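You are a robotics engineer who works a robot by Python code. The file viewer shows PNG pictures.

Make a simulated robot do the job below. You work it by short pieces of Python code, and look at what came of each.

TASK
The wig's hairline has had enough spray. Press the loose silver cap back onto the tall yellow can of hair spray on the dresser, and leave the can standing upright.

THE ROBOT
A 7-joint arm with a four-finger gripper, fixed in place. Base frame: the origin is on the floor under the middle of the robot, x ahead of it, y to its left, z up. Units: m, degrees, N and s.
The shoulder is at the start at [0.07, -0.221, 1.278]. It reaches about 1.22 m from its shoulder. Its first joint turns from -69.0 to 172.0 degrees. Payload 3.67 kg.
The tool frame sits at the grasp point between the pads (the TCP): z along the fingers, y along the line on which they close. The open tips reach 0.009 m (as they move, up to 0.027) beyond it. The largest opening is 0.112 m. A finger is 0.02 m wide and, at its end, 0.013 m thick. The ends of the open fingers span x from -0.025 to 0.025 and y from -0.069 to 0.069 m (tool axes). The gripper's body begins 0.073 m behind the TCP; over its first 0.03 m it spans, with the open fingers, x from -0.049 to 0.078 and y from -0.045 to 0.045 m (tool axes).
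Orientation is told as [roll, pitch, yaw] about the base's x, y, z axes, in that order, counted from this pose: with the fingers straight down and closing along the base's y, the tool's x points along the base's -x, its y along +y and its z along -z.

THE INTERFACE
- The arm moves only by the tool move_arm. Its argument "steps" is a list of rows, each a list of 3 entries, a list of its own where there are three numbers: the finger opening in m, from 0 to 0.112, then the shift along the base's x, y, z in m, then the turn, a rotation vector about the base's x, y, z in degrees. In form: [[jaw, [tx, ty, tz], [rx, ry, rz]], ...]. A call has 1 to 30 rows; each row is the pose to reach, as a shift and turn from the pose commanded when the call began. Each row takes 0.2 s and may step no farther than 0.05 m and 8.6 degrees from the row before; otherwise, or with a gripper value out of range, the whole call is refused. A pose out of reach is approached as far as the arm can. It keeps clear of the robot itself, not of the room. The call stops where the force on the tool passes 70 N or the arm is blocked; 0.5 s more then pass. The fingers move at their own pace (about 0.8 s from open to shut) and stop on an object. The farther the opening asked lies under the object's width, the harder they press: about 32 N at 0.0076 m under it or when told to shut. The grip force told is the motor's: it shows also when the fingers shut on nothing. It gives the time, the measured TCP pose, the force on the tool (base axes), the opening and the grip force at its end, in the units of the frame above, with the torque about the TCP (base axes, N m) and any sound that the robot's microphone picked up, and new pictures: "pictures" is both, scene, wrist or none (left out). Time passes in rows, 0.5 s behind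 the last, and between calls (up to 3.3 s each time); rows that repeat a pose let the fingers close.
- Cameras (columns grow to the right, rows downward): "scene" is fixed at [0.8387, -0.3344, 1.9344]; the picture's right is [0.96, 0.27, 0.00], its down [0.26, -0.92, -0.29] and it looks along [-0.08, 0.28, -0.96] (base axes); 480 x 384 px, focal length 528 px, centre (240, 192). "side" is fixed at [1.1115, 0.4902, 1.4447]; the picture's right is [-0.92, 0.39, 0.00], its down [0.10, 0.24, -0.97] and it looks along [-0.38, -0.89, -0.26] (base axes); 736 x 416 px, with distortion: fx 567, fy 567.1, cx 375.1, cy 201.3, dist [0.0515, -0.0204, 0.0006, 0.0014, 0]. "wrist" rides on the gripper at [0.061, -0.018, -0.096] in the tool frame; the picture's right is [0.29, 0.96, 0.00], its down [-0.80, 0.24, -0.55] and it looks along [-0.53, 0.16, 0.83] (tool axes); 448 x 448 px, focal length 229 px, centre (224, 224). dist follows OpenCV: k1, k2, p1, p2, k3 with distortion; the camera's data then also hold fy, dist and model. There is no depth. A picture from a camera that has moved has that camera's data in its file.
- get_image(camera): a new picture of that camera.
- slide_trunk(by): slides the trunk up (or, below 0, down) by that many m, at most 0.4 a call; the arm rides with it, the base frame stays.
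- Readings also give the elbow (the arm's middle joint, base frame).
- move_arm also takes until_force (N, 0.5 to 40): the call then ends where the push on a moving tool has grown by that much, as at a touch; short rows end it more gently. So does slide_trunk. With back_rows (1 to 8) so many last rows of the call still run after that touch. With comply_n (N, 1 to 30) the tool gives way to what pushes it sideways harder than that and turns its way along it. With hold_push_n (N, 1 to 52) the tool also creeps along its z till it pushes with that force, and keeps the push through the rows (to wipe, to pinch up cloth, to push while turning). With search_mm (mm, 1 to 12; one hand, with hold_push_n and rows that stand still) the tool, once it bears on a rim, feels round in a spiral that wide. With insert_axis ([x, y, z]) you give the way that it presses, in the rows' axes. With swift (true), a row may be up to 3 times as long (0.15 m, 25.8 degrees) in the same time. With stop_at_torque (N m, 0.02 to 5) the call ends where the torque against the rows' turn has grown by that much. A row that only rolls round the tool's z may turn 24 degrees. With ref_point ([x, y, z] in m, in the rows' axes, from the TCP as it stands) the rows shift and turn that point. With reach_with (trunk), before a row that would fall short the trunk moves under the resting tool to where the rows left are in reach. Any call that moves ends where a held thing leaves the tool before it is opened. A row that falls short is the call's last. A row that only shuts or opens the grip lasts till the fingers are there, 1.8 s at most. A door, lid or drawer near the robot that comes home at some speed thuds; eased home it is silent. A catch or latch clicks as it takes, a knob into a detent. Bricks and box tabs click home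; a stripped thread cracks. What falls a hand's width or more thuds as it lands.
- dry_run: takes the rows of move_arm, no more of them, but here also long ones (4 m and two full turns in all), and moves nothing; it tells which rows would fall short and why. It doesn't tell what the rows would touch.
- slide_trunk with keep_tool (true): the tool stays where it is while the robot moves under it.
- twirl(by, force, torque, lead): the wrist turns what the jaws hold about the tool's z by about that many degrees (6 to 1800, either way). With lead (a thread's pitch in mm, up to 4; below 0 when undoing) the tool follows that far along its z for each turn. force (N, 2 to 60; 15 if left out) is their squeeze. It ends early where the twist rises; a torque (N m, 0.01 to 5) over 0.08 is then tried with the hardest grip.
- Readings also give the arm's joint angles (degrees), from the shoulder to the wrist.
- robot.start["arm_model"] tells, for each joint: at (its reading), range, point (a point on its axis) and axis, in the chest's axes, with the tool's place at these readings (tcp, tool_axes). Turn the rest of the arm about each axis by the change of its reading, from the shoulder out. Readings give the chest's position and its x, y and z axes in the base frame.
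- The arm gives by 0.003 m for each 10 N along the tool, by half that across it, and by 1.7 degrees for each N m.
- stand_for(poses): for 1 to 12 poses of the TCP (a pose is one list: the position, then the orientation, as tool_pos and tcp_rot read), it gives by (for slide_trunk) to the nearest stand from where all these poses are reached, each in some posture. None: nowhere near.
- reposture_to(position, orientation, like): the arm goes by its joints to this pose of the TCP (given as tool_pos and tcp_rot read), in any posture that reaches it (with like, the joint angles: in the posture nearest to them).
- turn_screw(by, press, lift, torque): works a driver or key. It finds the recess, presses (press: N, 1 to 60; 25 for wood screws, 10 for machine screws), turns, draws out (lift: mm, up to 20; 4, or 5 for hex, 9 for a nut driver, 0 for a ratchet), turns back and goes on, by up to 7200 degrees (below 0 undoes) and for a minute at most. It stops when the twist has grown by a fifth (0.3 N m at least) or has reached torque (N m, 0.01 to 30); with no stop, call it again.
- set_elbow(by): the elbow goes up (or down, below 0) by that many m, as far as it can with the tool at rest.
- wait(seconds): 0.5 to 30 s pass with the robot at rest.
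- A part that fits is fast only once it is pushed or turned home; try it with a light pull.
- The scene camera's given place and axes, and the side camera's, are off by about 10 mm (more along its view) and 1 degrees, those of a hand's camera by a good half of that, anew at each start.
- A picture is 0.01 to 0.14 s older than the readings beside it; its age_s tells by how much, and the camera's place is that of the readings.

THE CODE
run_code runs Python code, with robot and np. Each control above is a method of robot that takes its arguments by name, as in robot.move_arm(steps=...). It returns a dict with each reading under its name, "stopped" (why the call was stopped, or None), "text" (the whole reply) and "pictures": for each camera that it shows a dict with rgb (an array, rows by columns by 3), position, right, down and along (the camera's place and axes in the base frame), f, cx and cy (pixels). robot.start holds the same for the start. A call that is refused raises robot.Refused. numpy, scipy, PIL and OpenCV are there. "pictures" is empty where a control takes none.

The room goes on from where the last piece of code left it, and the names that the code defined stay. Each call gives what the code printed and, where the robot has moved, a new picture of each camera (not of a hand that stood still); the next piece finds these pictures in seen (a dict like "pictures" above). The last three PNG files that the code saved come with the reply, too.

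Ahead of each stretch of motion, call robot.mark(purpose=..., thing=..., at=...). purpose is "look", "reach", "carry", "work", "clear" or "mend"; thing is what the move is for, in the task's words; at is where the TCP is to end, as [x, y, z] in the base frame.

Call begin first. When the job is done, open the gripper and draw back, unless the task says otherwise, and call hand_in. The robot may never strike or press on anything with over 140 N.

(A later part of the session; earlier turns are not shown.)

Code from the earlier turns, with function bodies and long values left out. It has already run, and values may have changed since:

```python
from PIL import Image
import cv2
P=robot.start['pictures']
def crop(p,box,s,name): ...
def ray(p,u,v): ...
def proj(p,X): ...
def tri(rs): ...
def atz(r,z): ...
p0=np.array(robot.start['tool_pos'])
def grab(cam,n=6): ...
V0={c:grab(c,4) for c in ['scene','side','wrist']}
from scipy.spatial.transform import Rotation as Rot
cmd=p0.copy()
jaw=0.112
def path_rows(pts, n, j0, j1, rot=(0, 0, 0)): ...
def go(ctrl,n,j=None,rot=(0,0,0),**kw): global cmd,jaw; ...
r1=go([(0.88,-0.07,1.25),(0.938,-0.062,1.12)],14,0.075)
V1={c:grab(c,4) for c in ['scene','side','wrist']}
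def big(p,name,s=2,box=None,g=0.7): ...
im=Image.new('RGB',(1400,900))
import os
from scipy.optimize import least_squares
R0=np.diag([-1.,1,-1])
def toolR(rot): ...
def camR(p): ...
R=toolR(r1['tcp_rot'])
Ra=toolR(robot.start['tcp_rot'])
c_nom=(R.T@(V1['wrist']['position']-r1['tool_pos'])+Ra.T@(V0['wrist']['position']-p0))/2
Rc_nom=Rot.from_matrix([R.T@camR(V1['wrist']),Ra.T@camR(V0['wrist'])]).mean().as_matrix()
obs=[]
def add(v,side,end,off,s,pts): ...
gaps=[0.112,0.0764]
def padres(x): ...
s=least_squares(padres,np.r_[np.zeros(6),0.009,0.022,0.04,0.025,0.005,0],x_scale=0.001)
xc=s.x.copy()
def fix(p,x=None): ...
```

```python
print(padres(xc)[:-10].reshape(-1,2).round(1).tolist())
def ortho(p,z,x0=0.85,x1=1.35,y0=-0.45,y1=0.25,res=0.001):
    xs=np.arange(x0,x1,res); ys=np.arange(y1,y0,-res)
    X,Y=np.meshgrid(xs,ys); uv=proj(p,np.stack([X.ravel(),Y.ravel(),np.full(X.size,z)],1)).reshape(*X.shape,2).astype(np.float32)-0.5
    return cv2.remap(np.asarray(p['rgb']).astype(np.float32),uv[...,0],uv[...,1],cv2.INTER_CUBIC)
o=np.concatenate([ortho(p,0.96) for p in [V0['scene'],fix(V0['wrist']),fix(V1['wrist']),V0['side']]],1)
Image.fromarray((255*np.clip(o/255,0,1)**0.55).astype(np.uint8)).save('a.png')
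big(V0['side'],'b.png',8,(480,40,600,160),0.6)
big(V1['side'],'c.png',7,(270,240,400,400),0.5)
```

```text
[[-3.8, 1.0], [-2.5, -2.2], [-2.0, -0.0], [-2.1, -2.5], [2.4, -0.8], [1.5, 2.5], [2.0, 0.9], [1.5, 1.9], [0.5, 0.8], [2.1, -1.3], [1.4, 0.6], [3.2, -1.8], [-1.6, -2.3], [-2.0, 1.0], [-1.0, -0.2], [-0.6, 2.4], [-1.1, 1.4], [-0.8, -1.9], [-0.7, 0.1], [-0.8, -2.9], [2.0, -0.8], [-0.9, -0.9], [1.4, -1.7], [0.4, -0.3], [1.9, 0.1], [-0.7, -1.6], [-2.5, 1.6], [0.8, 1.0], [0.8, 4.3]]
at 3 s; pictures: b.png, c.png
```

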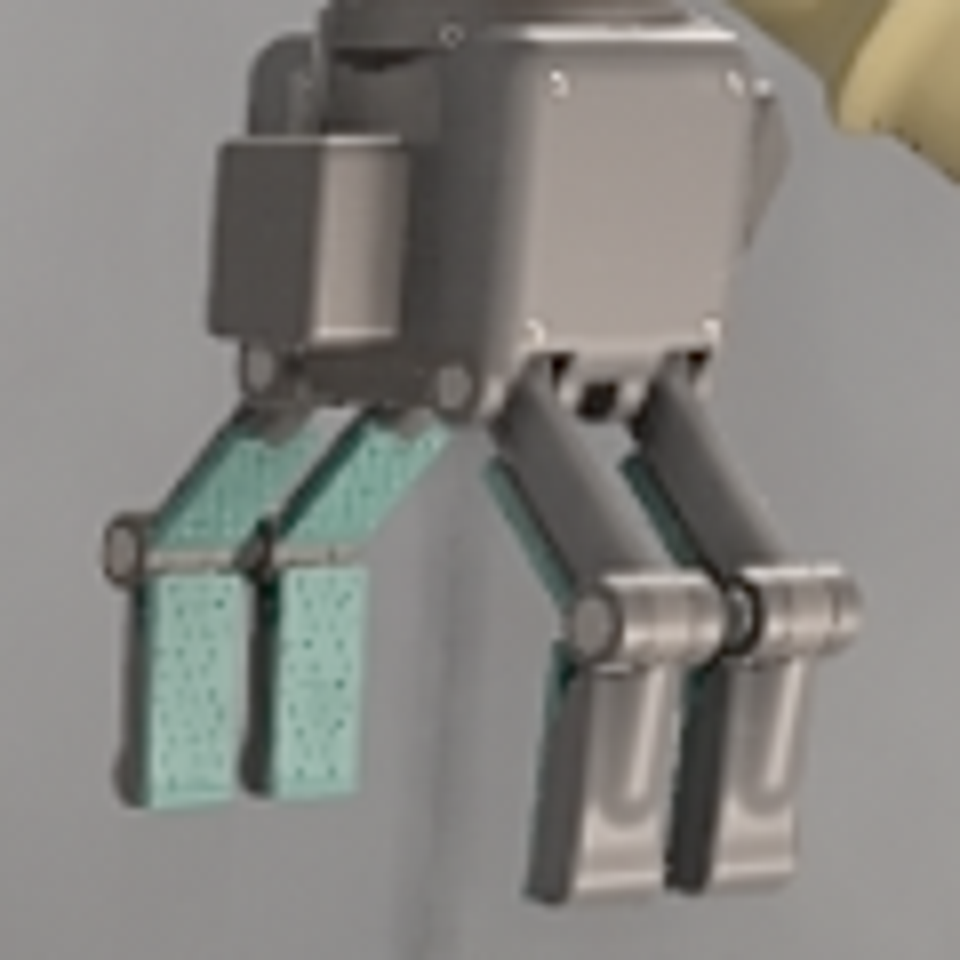

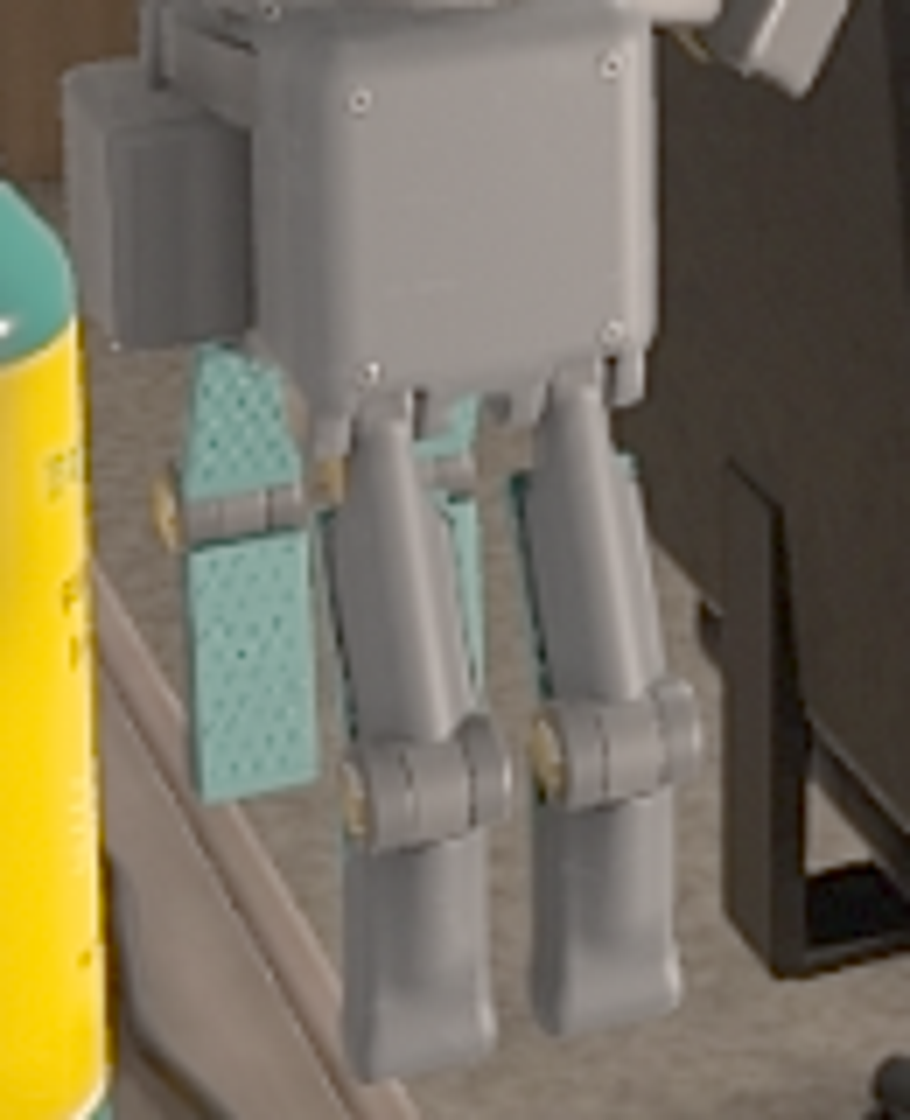

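View /workdir/runs/start0/a.png

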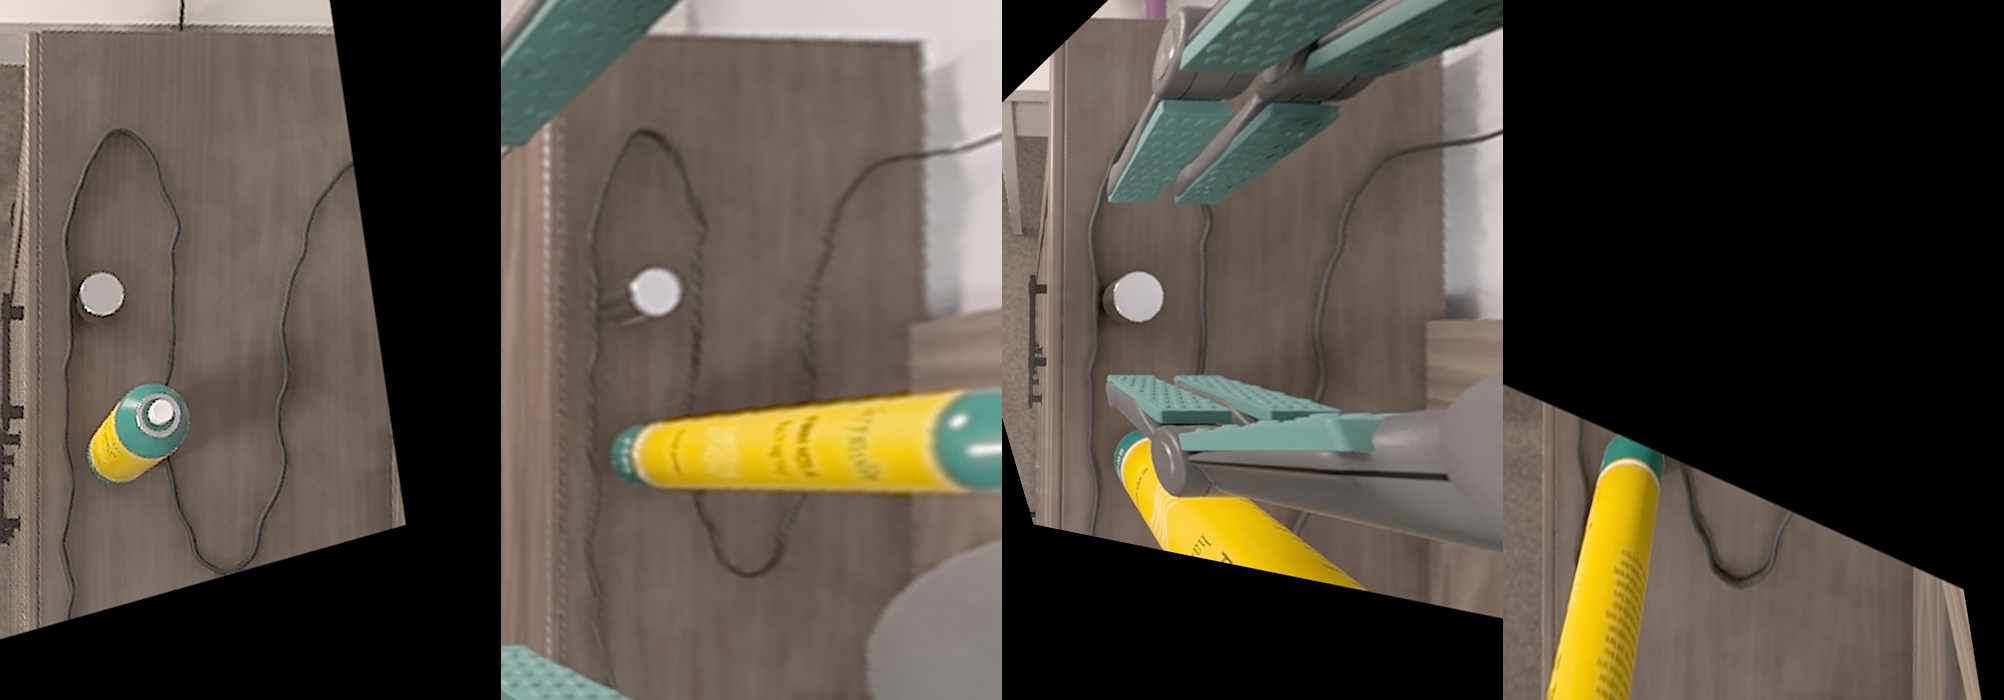

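```python
views={'sc':V0['scene'],'w0':V0['wrist'],'w1':V1['wrist'],'sd':V0['side']}
def o2p(v,u,w):
    p=views[v]; p=fix(p) if v[0]=='w' else p
    return proj(p,np.array([0.85+u*0.001,0.25-w*0.001,0.96]))[0]
plane=[{'sc':(121,131),'w0':(143,132)},{'sc':(179,226),'w0':(204,226),'w1':(206,220)},{'sc':(229,572),'w0':(249,575),'sd':(233,581)},
{'sc':(66,240),'w1':(89,235)},{'sc':(288,374),'w1':(321,386)},{'sc':(282,330),'w1':(314,335)},{'sc':(42,32),'w1':(64,17)},{'w0':(409,325),'w1':(425,321)}]
pts=[('plane',{v:o2p(v,*q) for v,q in d.items()},1.5) for d in plane]
pts+=[('cap',{'sc':(338.4,214.3),'w0':(236.4,295.7),'w1':(227.1,186.2)},0.5),
('noz',{'sc':(356.1,282.3),'sd':(255.8,250.2)},0.5),
('ring',{'sc':(354,284.1),'sd':(256.6,264.6)},0.5),
('floor',{'sc':(198,100),'w0':(364.5,112)},1),('floor',{'sc':(65,280.5),'w0':(121.5,52.5)},1),
('floor',{'sc':(275,164),'w0':(305,164),'w1':(325,94)},2)]
pts=[('can' if 0 else n,d,s_) for n,d,s_ in pts]
poses={0:(p0,toolR(robot.start['tcp_rot'])),1:(np.array(r1['tool_pos']),toolR(r1['tcp_rot']))}
def fixw(p,x):
    q=dict(p); q['position']=p['position']+x[:3]; q['right'],q['down'],q['along']=(Rot.from_rotvec(x[3:6]).as_matrix()@camR(p)).T; return q
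sidepad=[(0,-1,0,3,(480+148/8,40+808/8)),(0,-1,0,0,(480+357/8,40+792/8)),(0,-1,1,3,(480+157/8,40+575/8)),(0,-1,1,0,(480+368/8,40+566/8)),
(1,-1,0,3,(270+204/7,240+803/7)),(1,-1,0,2,(270+319/7,240+782/7)),(1,-1,1,3,(270+190/7,240+550/7)),(1,-1,1,0,(270+477/7,240+502/7))]
screws=[((558,85),(360,100)),((735,84),(610,66)),((533,333),(371,373)),((709,331),(613,330))]
def cams(x):
    return {v:(fix(p,x[:6]) if v[0]=='w' else fixw(p,x[13:19] if v=='sc' else x[19:25])) for v,p in views.items()}
def padX(x,v,side,end,k):
    z0,z1,L,xo,xi,dg,toe=x[6:13]
    return np.array([[xo,xi,-xi,-xo][k],side*(gaps[v]/2+dg+toe*end),[z0,z1][v]-end*L])
def res(x):
    c=c_nom+x[:3]; Rc=Rot.from_rotvec(x[3:6]).as_matrix()@Rc_nom
    z0,z1,L,xo,xi,dg,toe=x[6:13]; r=[]
    for v,side,end,k,uv in obs:
        q=Rc.T@(padX(x,v,side,end,k)-c); r+=list((q[:2]/q[2]*228.9+224-uv)/1.0)
    C=cams(x)
    for v,side,end,k,uv in sidepad:
        r+=list((proj(C['sd'],poses[v][0]+poses[v][1]@padX(x,v,side,end,k))[0]-uv)/0.7)
    sx,sy,sz0,sz1=x[26:30]
    for (a,b),X in zip(screws,[(-sx,sy,sz0),(sx,sy,sz0),(-sx,sy,sz1),(sx,sy,sz1)]):
        r+=list((proj(C['sd'],poses[0][0]+poses[0][1]@X)[0]-(480+a[0]/8,40+a[1]/8))/0.5)
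        r+=list((proj(C['sd'],poses[1][0]+poses[1][1]@X)[0]-(270+b[0]/7,240+b[1]/7))/0.5)
    for i,(n,d,sg) in enumerate(pts):
        X=x[30+3*i:33+3*i]
        for v,uv in d.items(): r+=list((proj(C[v],X)[0]-uv)/sg)
        if n=='plane': r.append((X[2]-x[25])/0.002)
        if n=='floor': r.append((X[2]-0.008)/0.01)
    return np.r_[r,x[:3]/0.004,x[3:6]/0.008,(z0-0.009)/0.0007,(xo-0.025)/0.0005,(xi-0.005)/0.001,dg/0.001,x[13:16]/0.01,x[16:19]/0.014,x[19:22]/0.01,x[22:25]/0.014]
x0=np.r_[np.zeros(6),0.009,0.022,0.046,0.025,0.005,0,0,np.zeros(12),0.97,0.02,0.035,-0.13,-0.09,np.concatenate([tri([ray(views[v],*uv) for v,uv in d.items()])[0] for n,d,_ in pts])]
s=least_squares(res,x0,x_scale=0.001,loss='soft_l1')
sd=np.sqrt(np.diag(np.linalg.inv(s.jac.T@s.jac)))
np.set_printoptions(suppress=True,precision=4,linewidth=150)
print(np.sqrt(np.mean(s.fun**2))); print(s.x[:13]);print(s.x[13:30]); print(sd[:30])
for i,(n,d,_) in enumerate(pts): print(n,s.x[30+3*i:33+3*i],sd[30+3*i:33+3*i])
xb=s.x.copy()
```

```text
8.342232586915088
[-0.0007 -0.0017  0.004   0.0054  0.0038 -0.0021  0.009   0.0222  0.045   0.0251  0.0053  0.0009  0.0017]
[-0.0092 -0.0138  0.0616 -0.0006 -0.0202 -0.011   0.0055 -0.0012  0.0034 -0.0001 -0.0003  0.0056  0.965   0.0189  0.0405 -0.129  -0.0873]
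[0.0005 0.0004 0.0011 0.0028 0.0038 0.002  0.0007 0.0008 0.0005 0.0002 0.0002 0.0004 0.0003 0.0085 0.0078 0.0201 0.0072 0.0073 0.0084 0.002  0.0033
 0.0058 0.0076 0.0024 0.0032 0.0049 0.0003 0.0015 0.0014 0.0013]
plane [0.9969 0.1288 0.9652] [0.0041 0.0056 0.0051]
plane [1.0561 0.0302 0.965 ] [0.0038 0.0029 0.0051]
plane [ 1.1015 -0.3328  0.9654] [0.0062 0.0097 0.0049]
plane [0.939  0.0143 0.9651] [0.002  0.0027 0.0053]
plane [ 1.1705 -0.1312  0.9651] [0.0057 0.0027 0.0052]
plane [ 1.1647 -0.082   0.9646] [0.0056 0.0021 0.0052]
plane [0.9145 0.231  0.9644] [0.0019 0.0072 0.0053]
plane [ 1.2741 -0.0674  0.965 ] [0.0088 0.0028 0.0053]
cap [ 0.9698 -0.0508  0.9999] [0.0016 0.0008 0.004 ]
noz [ 0.9893 -0.2075  1.1975] [0.001  0.0029 0.0015]
ring [ 0.9899 -0.2075  1.1779] [0.0011 0.003  0.0016]
floor [0.4459 0.5628 0.01  ] [0.0068 0.0089 0.0102]
floor [ 0.5132 -0.3282  1.1258] [0.0015 0.005  0.0138]
floor [0.8181 0.381  0.0067] [0.0072 0.0089 0.01  ]
at 3 s; pictures: none, as the robot has not moved
```

```python
print(atz(ray(views['sc'],65,280.5),0),atz(ray(views['w0'],121.5,52.5),0))
pts=[p for i,p in enumerate(pts) if i!=12]
x0=np.r_[np.zeros(6),0.009,0.022,0.046,0.025,0.005,0,0,np.zeros(12),0.97,0.02,0.035,-0.13,-0.09,np.concatenate([tri([ray(views[v],*uv) for v,uv in d.items()])[0] for n,d,_ in pts])]
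s=least_squares(res,x0,x_scale=0.001,loss='soft_l1')
sd=np.sqrt(np.diag(np.linalg.inv(s.jac.T@s.jac)))
print(np.sqrt(np.mean(s.fun**2))); print(s.x[:13]);print(s.x[13:30]); print(sd[:30])
for i,(n,d,_) in enumerate(pts): print(n,s.x[30+3*i:33+3*i],sd[30+3*i:33+3*i])
xb=s.x.copy(); xc=xb[:6]
C=cams(xb)
def circ(c,r,n=60):
    a=np.linspace(0,2*np.pi,n); return np.array(c)+np.stack([r*np.cos(a),r*np.sin(a),0*a],1)
def overlay(p,curves,box,s,name=None,g=0.6):
    im=Image.fromarray((255*(np.asarray(p['rgb'])/255.)**g).astype(np.uint8)).crop(box)
    a=np.array(im.resize((im.width*s,im.height*s),Image.BICUBIC))
    for i,c in enumerate(curves):
        for u in (proj(p,c)-box[:2])*s: cv2.circle(a,(int(u[0]),int(u[1])),1,[(255,0,0),(0,255,0),(0,128,255),(255,0,255),(0,255,255)][i%5],-1)
    if name: Image.fromarray(a).save(name)
    return a
cap=xb[30+24:33+24]
cur=[circ(cap,0.0195),circ([cap[0],cap[1],xb[25]-0.003],0.0195)]
Image.fromarray(np.concatenate([overlay(C['w1'],cur,(197,150,257,210),10),overlay(C['w0'],cur,(221,275,251,305),20),overlay(C['sc'],cur,(318,196,358,236),15)],1)).save('d.png')
```

```text
[ 0.158  -0.2713  0.    ] [ 0.5709 -0.7315 -0.    ]
0.47169284824486984
[-0.0008 -0.0015  0.0046  0.006   0.0009 -0.0019  0.0089  0.0218  0.0446  0.0249  0.0052  0.0006  0.0017]
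[ 0.0122  0.0005  0.0011  0.0046 -0.009  -0.0084  0.0061 -0.0038 -0.0013 -0.0044  0.0014  0.0031  0.9751  0.0188  0.0404 -0.128  -0.0865]
[0.0005 0.0004 0.0011 0.0026 0.0031 0.0019 0.0007 0.0008 0.0005 0.0002 0.0002 0.0004 0.0002 0.0052 0.0056 0.008  0.0055 0.0061 0.0073 0.0019 0.0031
 0.0054 0.0072 0.0022 0.003  0.003  0.0003 0.0015 0.0014 0.0012]
plane [0.9935 0.1184 0.9748] [0.0033 0.0037 0.0036]
plane [1.0497 0.0253 0.9749] [0.0028 0.0024 0.0035]
plane [ 1.0942 -0.3183  0.9748] [0.0032 0.0033 0.0031]
plane [0.9381 0.0102 0.975 ] [0.0016 0.002  0.0036]
plane [ 1.1575 -0.1284  0.9757] [0.0036 0.0032 0.0035]
plane [ 1.1519 -0.0815  0.9753] [0.0034 0.0021 0.0034]
plane [0.9142 0.2162 0.975 ] [0.0018 0.0044 0.0035]
plane [ 1.2602 -0.0685  0.975 ] [0.0068 0.0026 0.0036]
cap [ 0.9701 -0.0508  1.001 ] [0.0012 0.0007 0.003 ]
noz [ 0.9895 -0.2001  1.1998] [0.001  0.0018 0.0013]
ring [ 0.9901 -0.1998  1.1806] [0.0009 0.0018 0.0013]
floor [0.4517 0.5629 0.0091] [0.0056 0.0084 0.0099]
floor [0.8194 0.3825 0.0068] [0.007  0.0087 0.0099]
at 3 s; pictures: d.png
```

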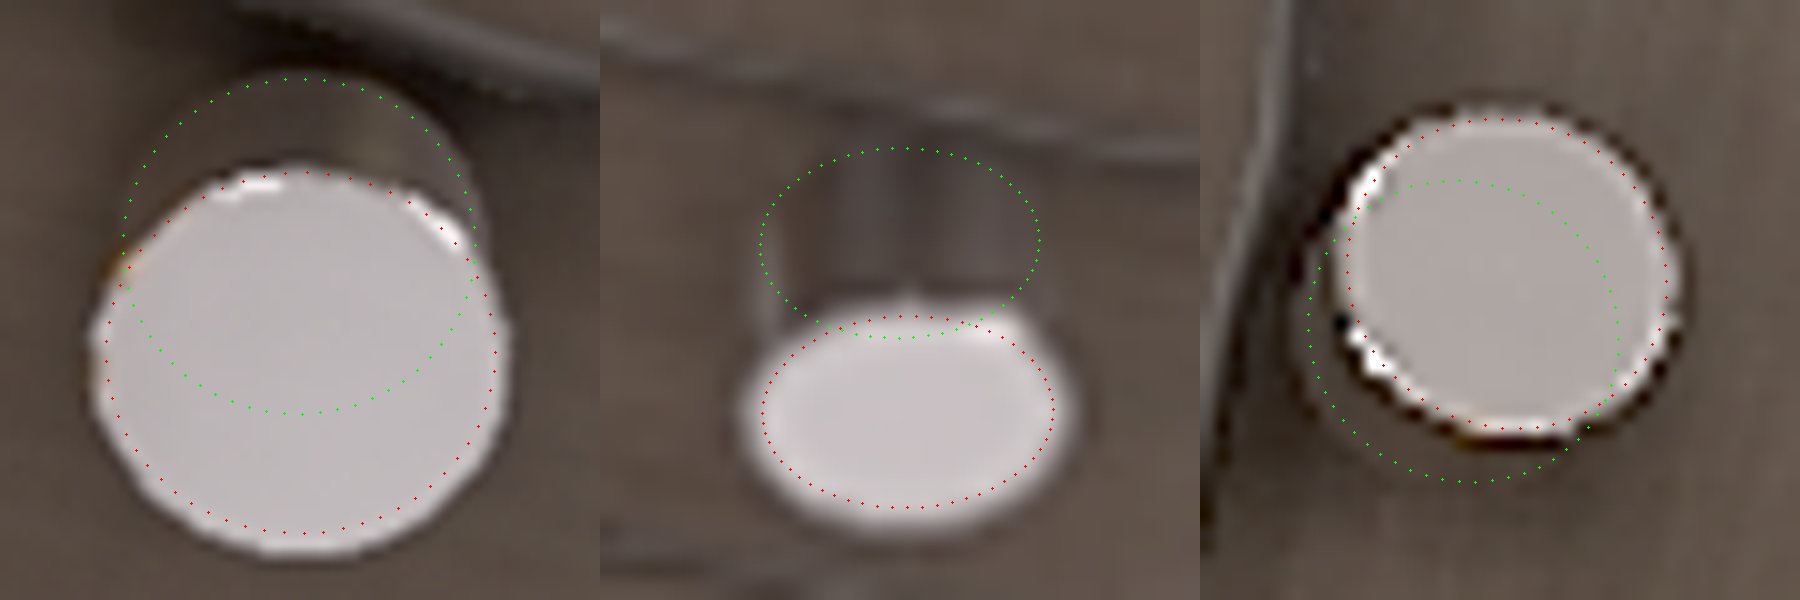

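```python
cmd=np.array(r1['tool_pos'])
robot.mark(purpose='reach',thing='silver cap',at=[0.970,-0.051,1.04])
r2=go([(0.967,-0.052,1.08),(0.970,-0.051,1.04)],5)
V2={c:grab(c,4) for c in ['scene','side','wrist']}
w2=fix(V2['wrist']); print(w2['position'])
cur=[circ(cap,0.0207),circ([cap[0],cap[1],0.970],0.0207)]
overlay(w2,cur,(140,130,320,310),5,'e.png');
```

```text
t: 4.8
tool_pos: [0.9669, -0.053, 1.0369]
tcp_rot: [0.1, 0.2, 0.0]
contact_force: [-1.3, 0.3, 0.0]
moment: [-0.01, 0.0, 0.01]
finger_gap: 0.0764
gripper_force: 0.0
joint angles: [105.0, 11.3, 53.3, 57.0, 122.1, 71.9, -144.5]
elbow: [0.5746, -0.2931, 1.3873]
joints allow a turn about the tool's z of: [330.0, -30.0]
trunk travel left (down, up): [-0.726, 0.114]
chest position: [0.0004, -0.0005, 1.2768]
chest axes: [[1.0, 0.0, -0.0002], [0.0, 1.0, 0.0002], [0.0002, -0.0002, 1.0]]
[ 0.9073 -0.0718  1.1299]
at 5 s; pictures: scene, wrist, side, e.png
```

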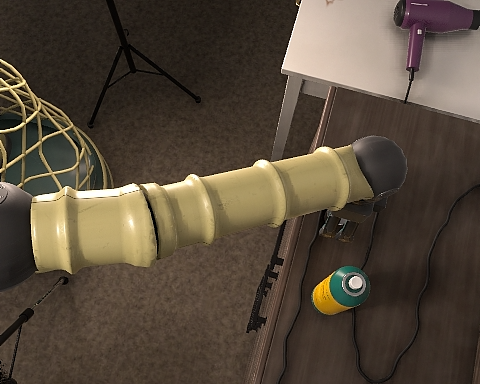

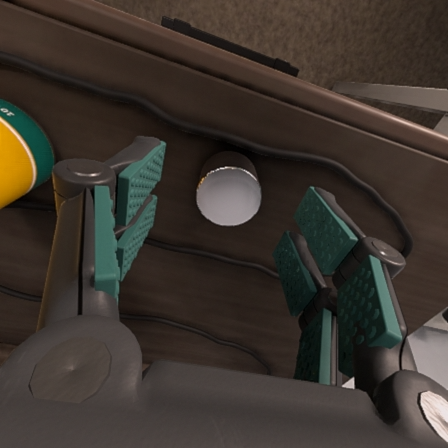

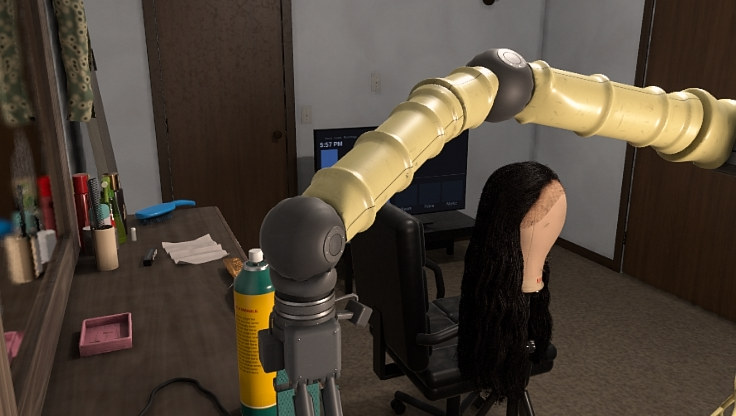

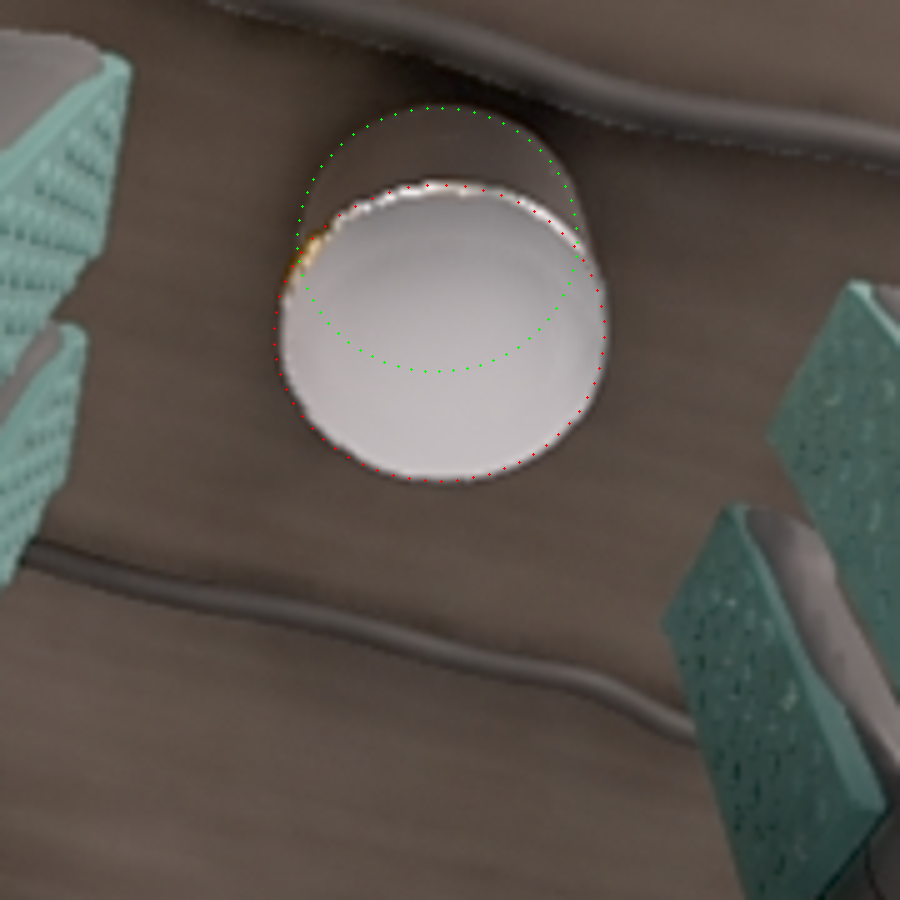

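```python
cmd=np.array([0.9674,-0.0528,1.0372])
robot.mark(purpose='reach',thing='silver cap',at=[0.970,-0.0507,1.006])
t=np.array([0.970,-0.0507,1.006]); d=t-cmd
rows=[[0.068,list(d*[0.6,0.6,0.3]),[0,0,0]],[0.06,list(d*[1,1,0.75]),[0,0,0]],[0.054,list(d),[0,0,0]],[0.048,list(d),[0,0,0]],[0.031,list(d),[0,0,0]]]
r3=robot.move_arm(steps=rows); print(r3['text']); cmd=t; jaw=0.031
V3={c:grab(c,4) for c in ['scene','side','wrist']}
w3=fix(V3['wrist'])
overlay(w3,cur,(140,130,320,310),5,'f.png');
```

```text
t: 6.4
tool_pos: [0.971, -0.0523, 1.0071]
tcp_rot: [0.2, 0.2, 0.0]
contact_force: [-0.9, -0.2, 0.6]
mean force: [0.06, -0.17, -0.01]
moment: [-0.01, -0.01, -0.02]
finger_gap: 0.0399
gripper_force: 25.5
joint angles: [103.2, 10.5, 52.0, 55.7, 122.6, 70.1, -145.1]
elbow: [0.5767, -0.2861, 1.3752]
joints allow a turn about the tool's z of: [330.0, -30.0]
trunk travel left (down, up): [-0.726, 0.114]
chest position: [0.0004, -0.0005, 1.2768]
chest axes: [[1.0, 0.0, -0.0002], [0.0, 1.0, 0.0002], [0.0002, -0.0002, 1.0]]
at 6 s; pictures: scene, wrist, side, f.png
```

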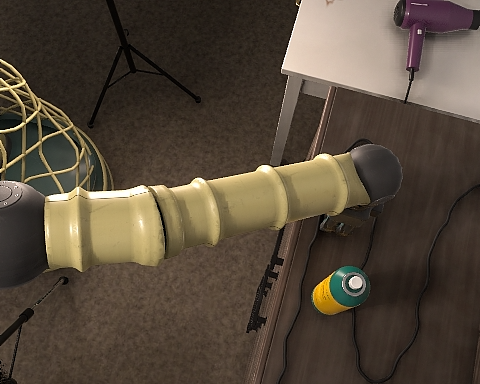

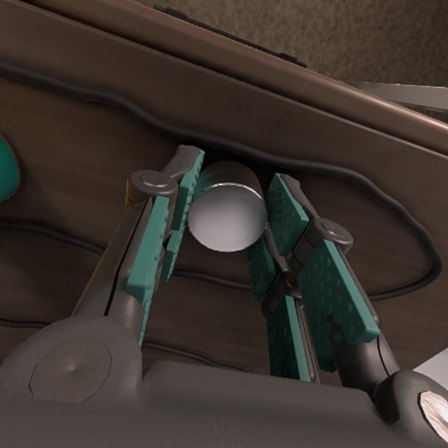

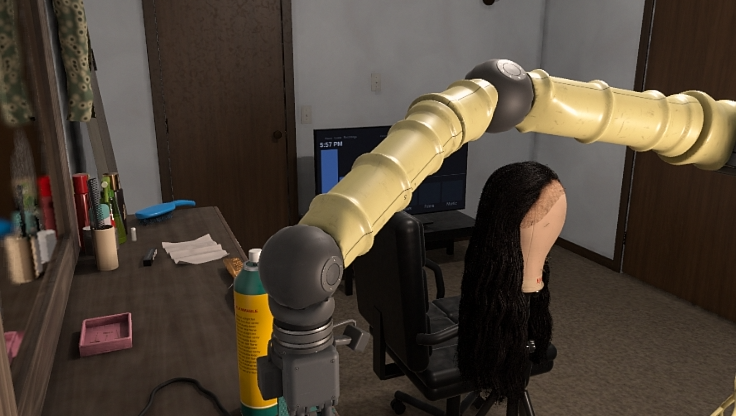

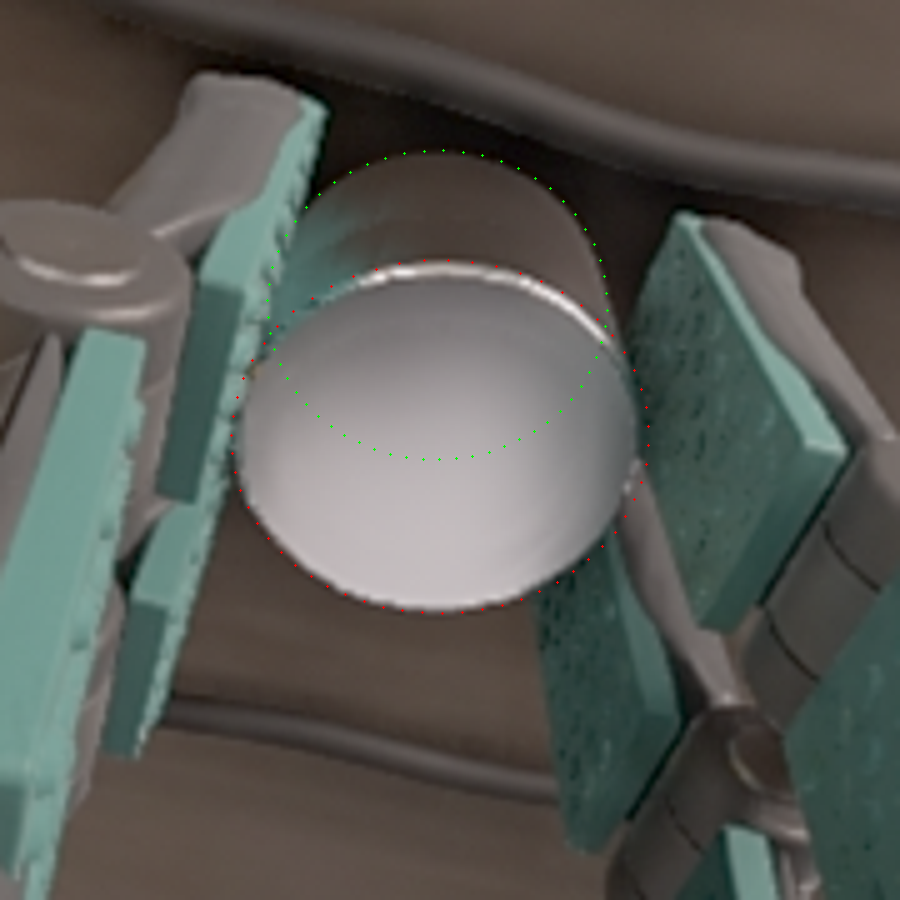

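```python
ctrl=[(0.970,-0.045,1.22),(0.972,-0.07,1.31),(0.990,-0.200,1.27)]
rows=path_rows([cmd]+ctrl,13,0.029,0.029)
print(np.array([cmd+r[1] for r in rows]))
jaw=0.029
robot.mark(purpose='carry',thing='silver cap',at=[0.990,-0.200,1.27])
r4=go(ctrl,13)
V4={c:grab(c,6) for c in ['scene','side','wrist']}
w4=fix(V4['wrist']); s4=fixw(V4['side'],xb[19:25])
ring=np.array([0.9901,-0.1998,1.1806])
cc=[circ(ring,0.0172),circ(ring+[0,0,0.019],0.009),circ(ring-[0,0,0.03],0.029)]
overlay(w4,cc,(160,120,300,260),7,'g.png');
tp=np.array(r4['tool_pos'])
overlay(s4,cc+[circ(tp-[0,0,0.037],0.0205)],(210,170,310,310),8,'h.png');
```

```text
[[ 0.97   -0.0504  1.0185]
 [ 0.97   -0.0501  1.0385]
 [ 0.9701 -0.05    1.0652]
 [ 0.9702 -0.0506  1.0977]
 [ 0.9705 -0.0526  1.1345]
 [ 0.9711 -0.0572  1.1737]
 [ 0.9722 -0.0664  1.2131]
 [ 0.9744 -0.0835  1.2485]
 [ 0.978  -0.1111  1.2719]
 [ 0.9821 -0.1423  1.2792]
 [ 0.9857 -0.1687  1.2774]
 [ 0.9884 -0.1881  1.2734]
 [ 0.99   -0.2     1.27  ]]
t: 9.6
tool_pos: [0.9915, -0.1967, 1.2722]
tcp_rot: [0.2, 0.2, 0.0]
contact_force: [0.1, -0.8, 0.4]
moment: [0.01, 0.01, 0.0]
finger_gap: 0.0399
gripper_force: 25.2
joint angles: [115.5, 17.4, 55.8, 46.7, 125.2, 89.5, -158.2]
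elbow: [0.5343, -0.3475, 1.4758]
joints allow a turn about the tool's z of: [340.0, -10.0]
trunk travel left (down, up): [-0.726, 0.114]
chest position: [0.0005, -0.0003, 1.2763]
chest axes: [[1.0, 0.0, -0.0003], [0.0, 1.0, 0.0001], [0.0003, -0.0001, 1.0]]
at 10 s; pictures: scene, wrist, side, g.png, h.png
```

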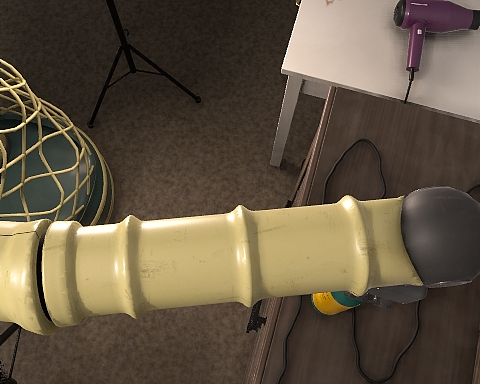

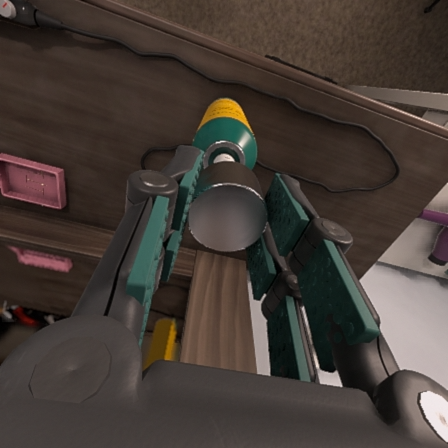

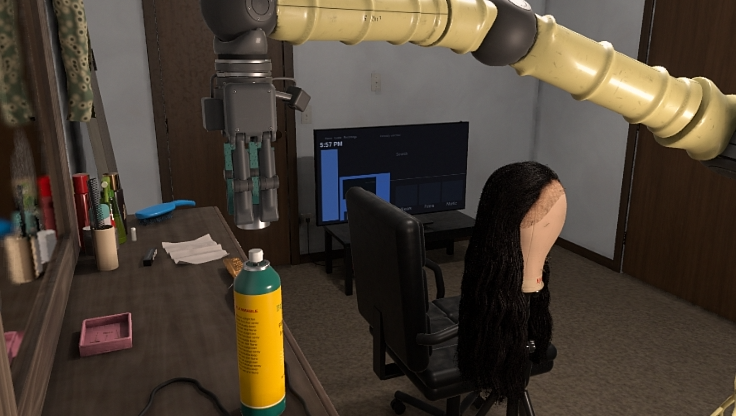

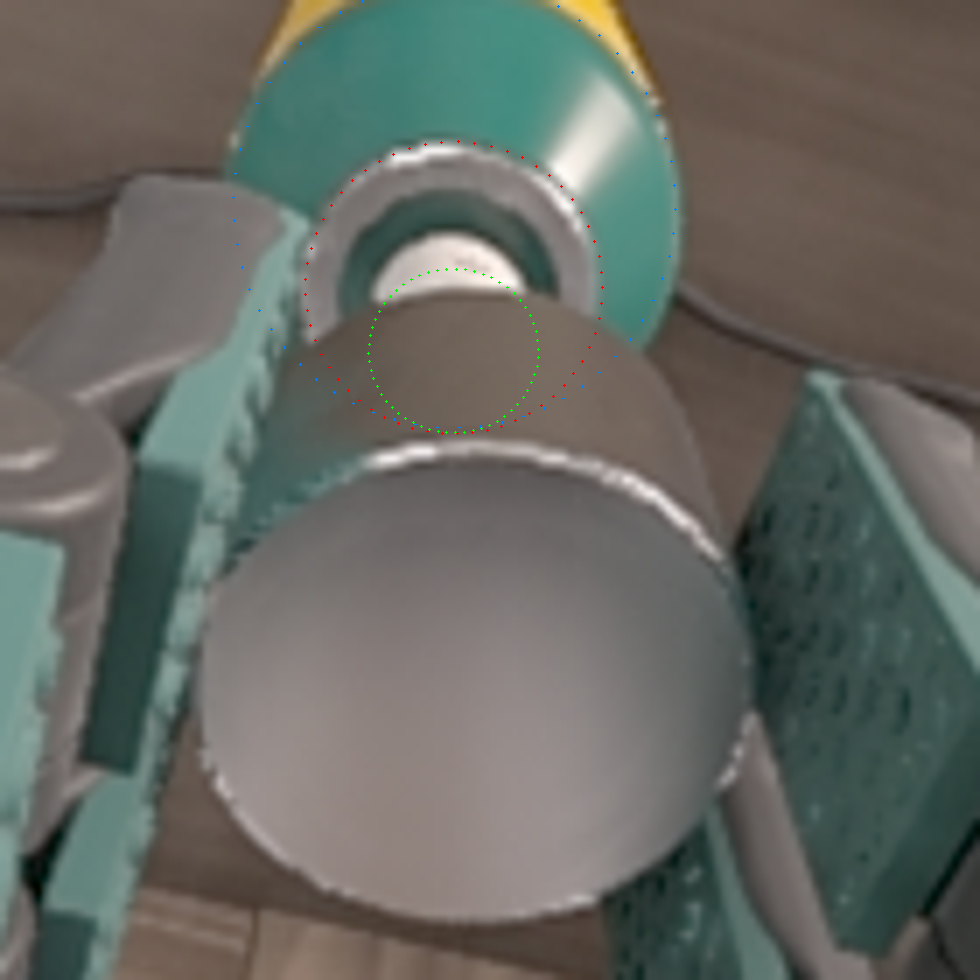

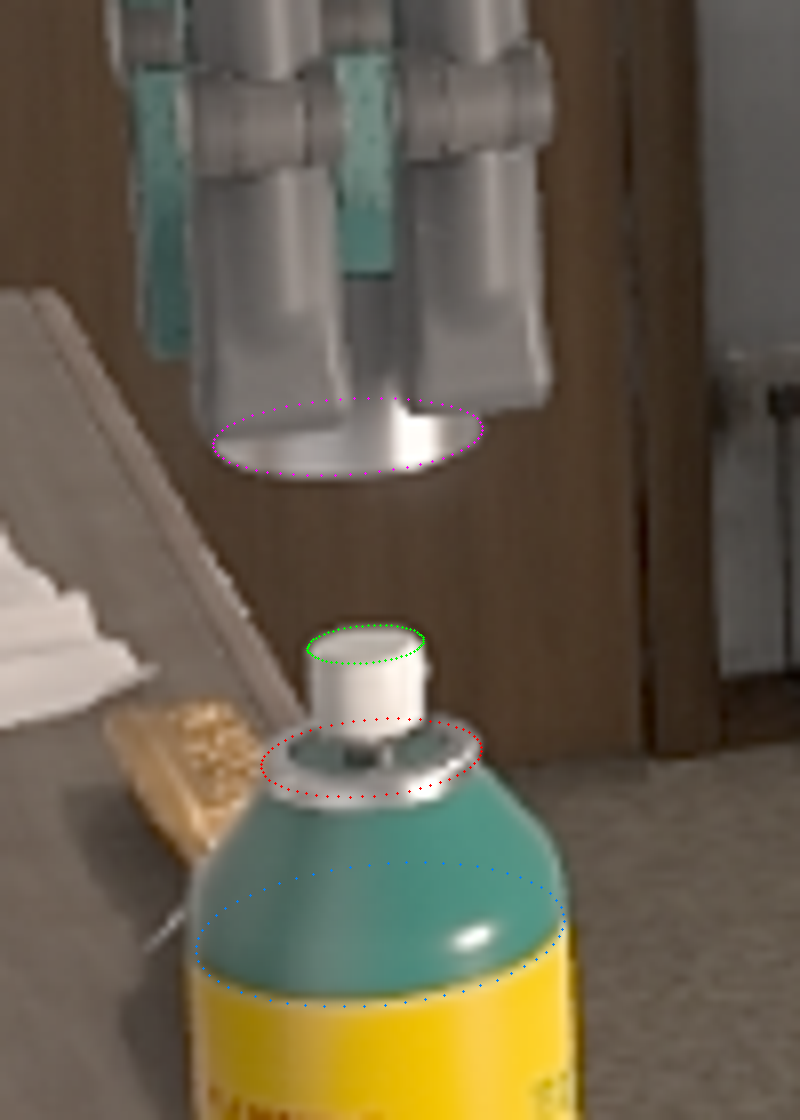

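```python
def tcp_of(p):
    Rt=camR(p)@Rc_nom.T; return p['position']-Rt@c_nom, Rt
for V,r in [(V1,r1),(V2,r2),(V3,r3),(V4,r4)]: print(tcp_of(V['wrist'])[0],r['tool_pos'])
def fitcirc(p,uvs,z):
    X=np.array([atz(ray(p,*uv),z)[:2] for uv in uvs])
    s=least_squares(lambda x:np.linalg.norm(X-x[:2],axis=1)-x[2],np.r_[X.mean(0),0.02]); return s.x,np.abs(s.fun).max()
tp4=tcp_of(V4['wrist'])[0]
f=lambda L:[(160+a/7,120+b/7) for a,b in L]
print('ring outer',fitcirc(w4,f([(304,335),(302,260),(325,200),(380,155),(450,140),(520,155),(575,200),(600,270),(598,310)]),1.1806))
print('ring inner',fitcirc(w4,f([(341,315),(343,265),(370,220),(410,196),(450,190),(500,203),(540,235),(558,285)]),1.1816))
print('cap top',fitcirc(w4,f([(480,442),(370,455),(620,474),(725,560),(753,660),(725,780),(600,895),(470,922),(330,892),(205,765),(195,660),(230,565)]),tp4[2]-0.006))
print('cap rim',fitcirc(w4,f([(285,375),(330,335),(380,305),(470,290),(560,302),(640,345),(690,410)]),tp4[2]-0.037))
```

```text
[ 0.9404 -0.0607  1.1219] [0.9401, -0.0604, 1.1223]
[ 0.9677 -0.0522  1.0381] [0.9669, -0.053, 1.0369]
[ 0.9721 -0.0506  1.0054] [0.971, -0.0523, 1.0071]
[ 0.9927 -0.1977  1.2717] [0.9915, -0.1967, 1.2722]
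ring outer (array([ 0.9903, -0.2003,  0.0176]), np.float64(0.00025373607822143374))
ring inner (array([ 0.9906, -0.2003,  0.0127]), np.float64(0.00013042831652377955))
cap top (array([ 0.9916, -0.1978,  0.0204]), np.float64(0.0003802269726054727))
cap rim (array([ 0.9922, -0.1972,  0.0211]), np.float64(0.0001462915050400547))
at 10 s; pictures: none, as the robot has not moved
```

```python
robot.mark(purpose='carry',thing='silver cap',at=[0.9903,-0.2003,1.225])
r5=go([(0.9898,-0.2008,1.225)],5,rot=(-0.15,-0.15,0))
V5={c:grab(c,6) for c in ['side','wrist']}
w5=fix(V5['wrist']); s5=fixw(V5['side'],xb[19:25])
ring=np.array([0.9903,-0.2003,1.1806])
tp=tcp_of(V5['wrist'])[0]; print(tp)
cc=[circ(ring,0.0176),circ(ring-[0,0,0.029],0.0298),circ(tp+[-0.0005,0.0003,-0.037],0.021)]
overlay(w5,cc,(160,120,300,260),7,'i.png');
overlay(s5,cc,(215,215,300,310),11,'j.png');
```

```text
t: 11.2
tool_pos: [0.9916, -0.1997, 1.2275]
tcp_rot: [-0.1, -0.3, 0.0]
contact_force: [-0.1, -0.4, -0.1]
moment: [0.0, -0.01, 0.0]
finger_gap: 0.0399
gripper_force: 25.5
joint angles: [114.4, 18.4, 53.9, 50.2, 125.2, 85.3, -157.2]
elbow: [0.5362, -0.3577, 1.4671]
joints allow a turn about the tool's z of: [340.0, -10.0]
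trunk travel left (down, up): [-0.726, 0.114]
chest position: [0.0001, -0.0006, 1.2764]
chest axes: [[1.0, 0.0, 0.0], [0.0, 1.0, 0.0003], [0.0, -0.0003, 1.0]]
[ 0.9927 -0.2015  1.2284]
at 11 s; pictures: scene, wrist, side, i.png, j.png
```

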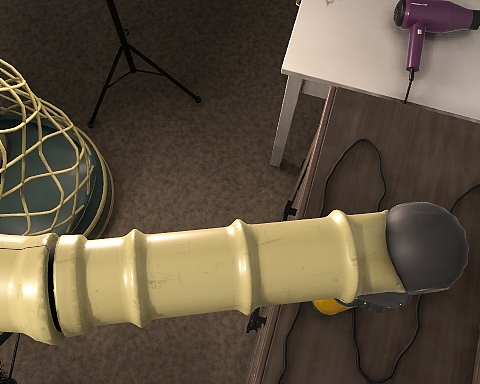

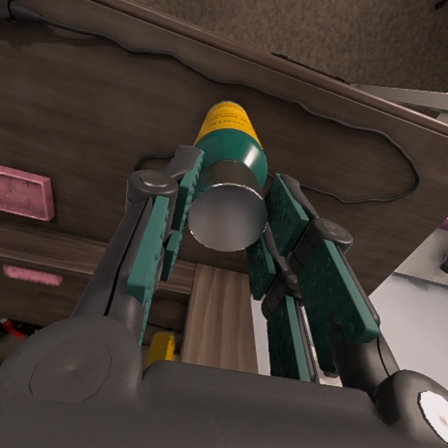

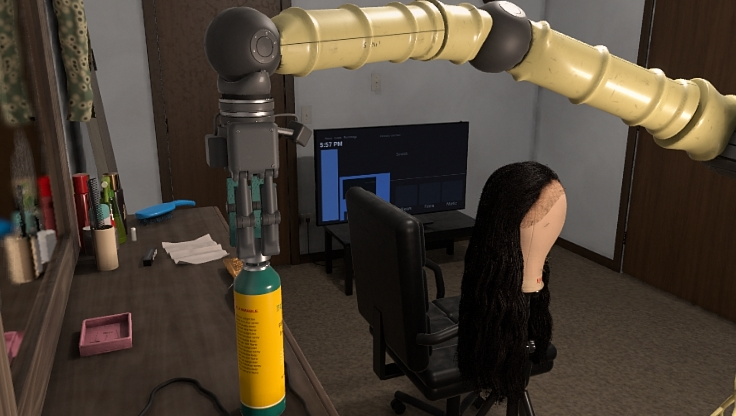

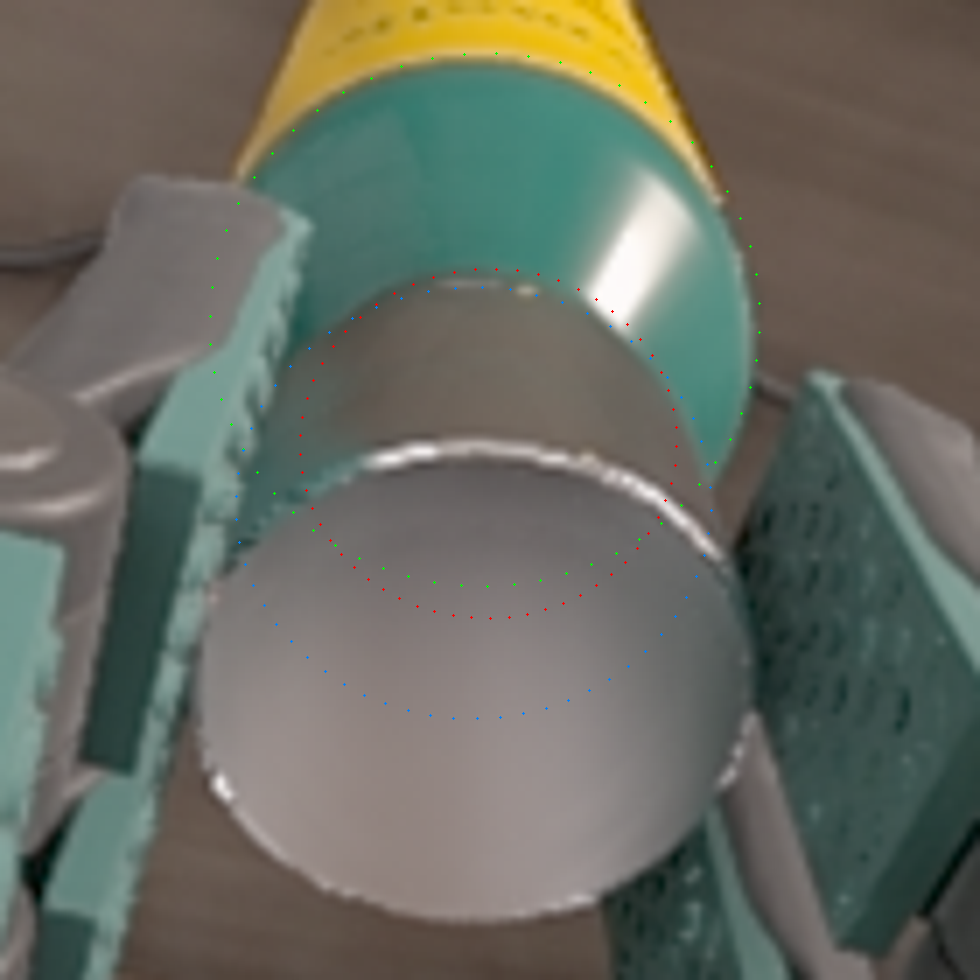

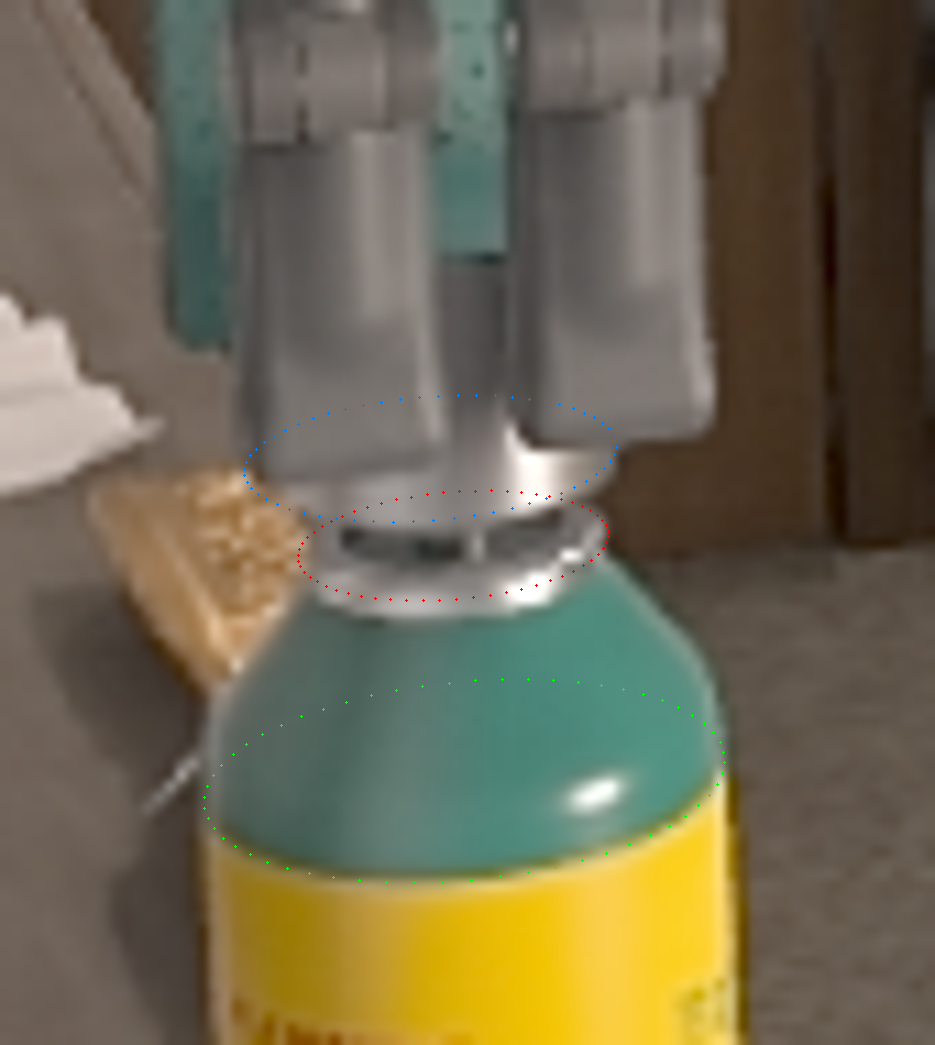

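```python
robot.mark(purpose='carry',thing='silver cap',at=[0.9905,-0.2005,1.215])
rows=[[jaw,[-0.0021,0.0003,-dz],[0,0,0]] for dz in [0.003,0.005,0.007,0.0085,0.010,0.0115,0.013,0.0145,0.016,0.0175]]
r6=robot.move_arm(steps=rows,until_force=3); print(r6['text'])
V6={c:grab(c,6) for c in ['side','wrist']}
w6=fix(V6['wrist']); s6=fixw(V6['side'],xb[19:25])
tp=tcp_of(V6['wrist'])[0]; print(tp)
cc=[circ(ring,0.0176),circ(ring-[0,0,0.029],0.0298),circ(tp+[-0.0005,0.0003,-0.037],0.021)]
overlay(w6,cc,(160,120,300,260),7,'k.png');
overlay(s6,cc,(215,215,300,310),11,'l.png');
```

```text
t: 13.1
tool_pos: [0.9885, -0.1988, 1.2146]
tcp_rot: [-0.1, -0.2, 0.0]
contact_force: [-0.3, 0.6, 2.1]
moment: [0.01, 0.01, 0.0]
finger_gap: 0.0399
gripper_force: 26.0
joint angles: [114.1, 19.0, 53.9, 51.7, 124.8, 84.3, -156.5]
elbow: [0.5384, -0.3632, 1.462]
joints allow a turn about the tool's z of: [340.0, -20.0]
trunk travel left (down, up): [-0.726, 0.114]
chest position: [0.0003, -0.0007, 1.2764]
chest axes: [[1.0, 0.0, -0.0001], [0.0, 1.0, 0.0004], [0.0001, -0.0004, 1.0]]
stopped in row 7: the force on the tool changed by as much as was asked; the commanded pose now lies on the row's line, as far along as the tool got
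[ 0.9903 -0.2015  1.2151]
at 13 s; pictures: scene, wrist, side, k.png, l.png
```

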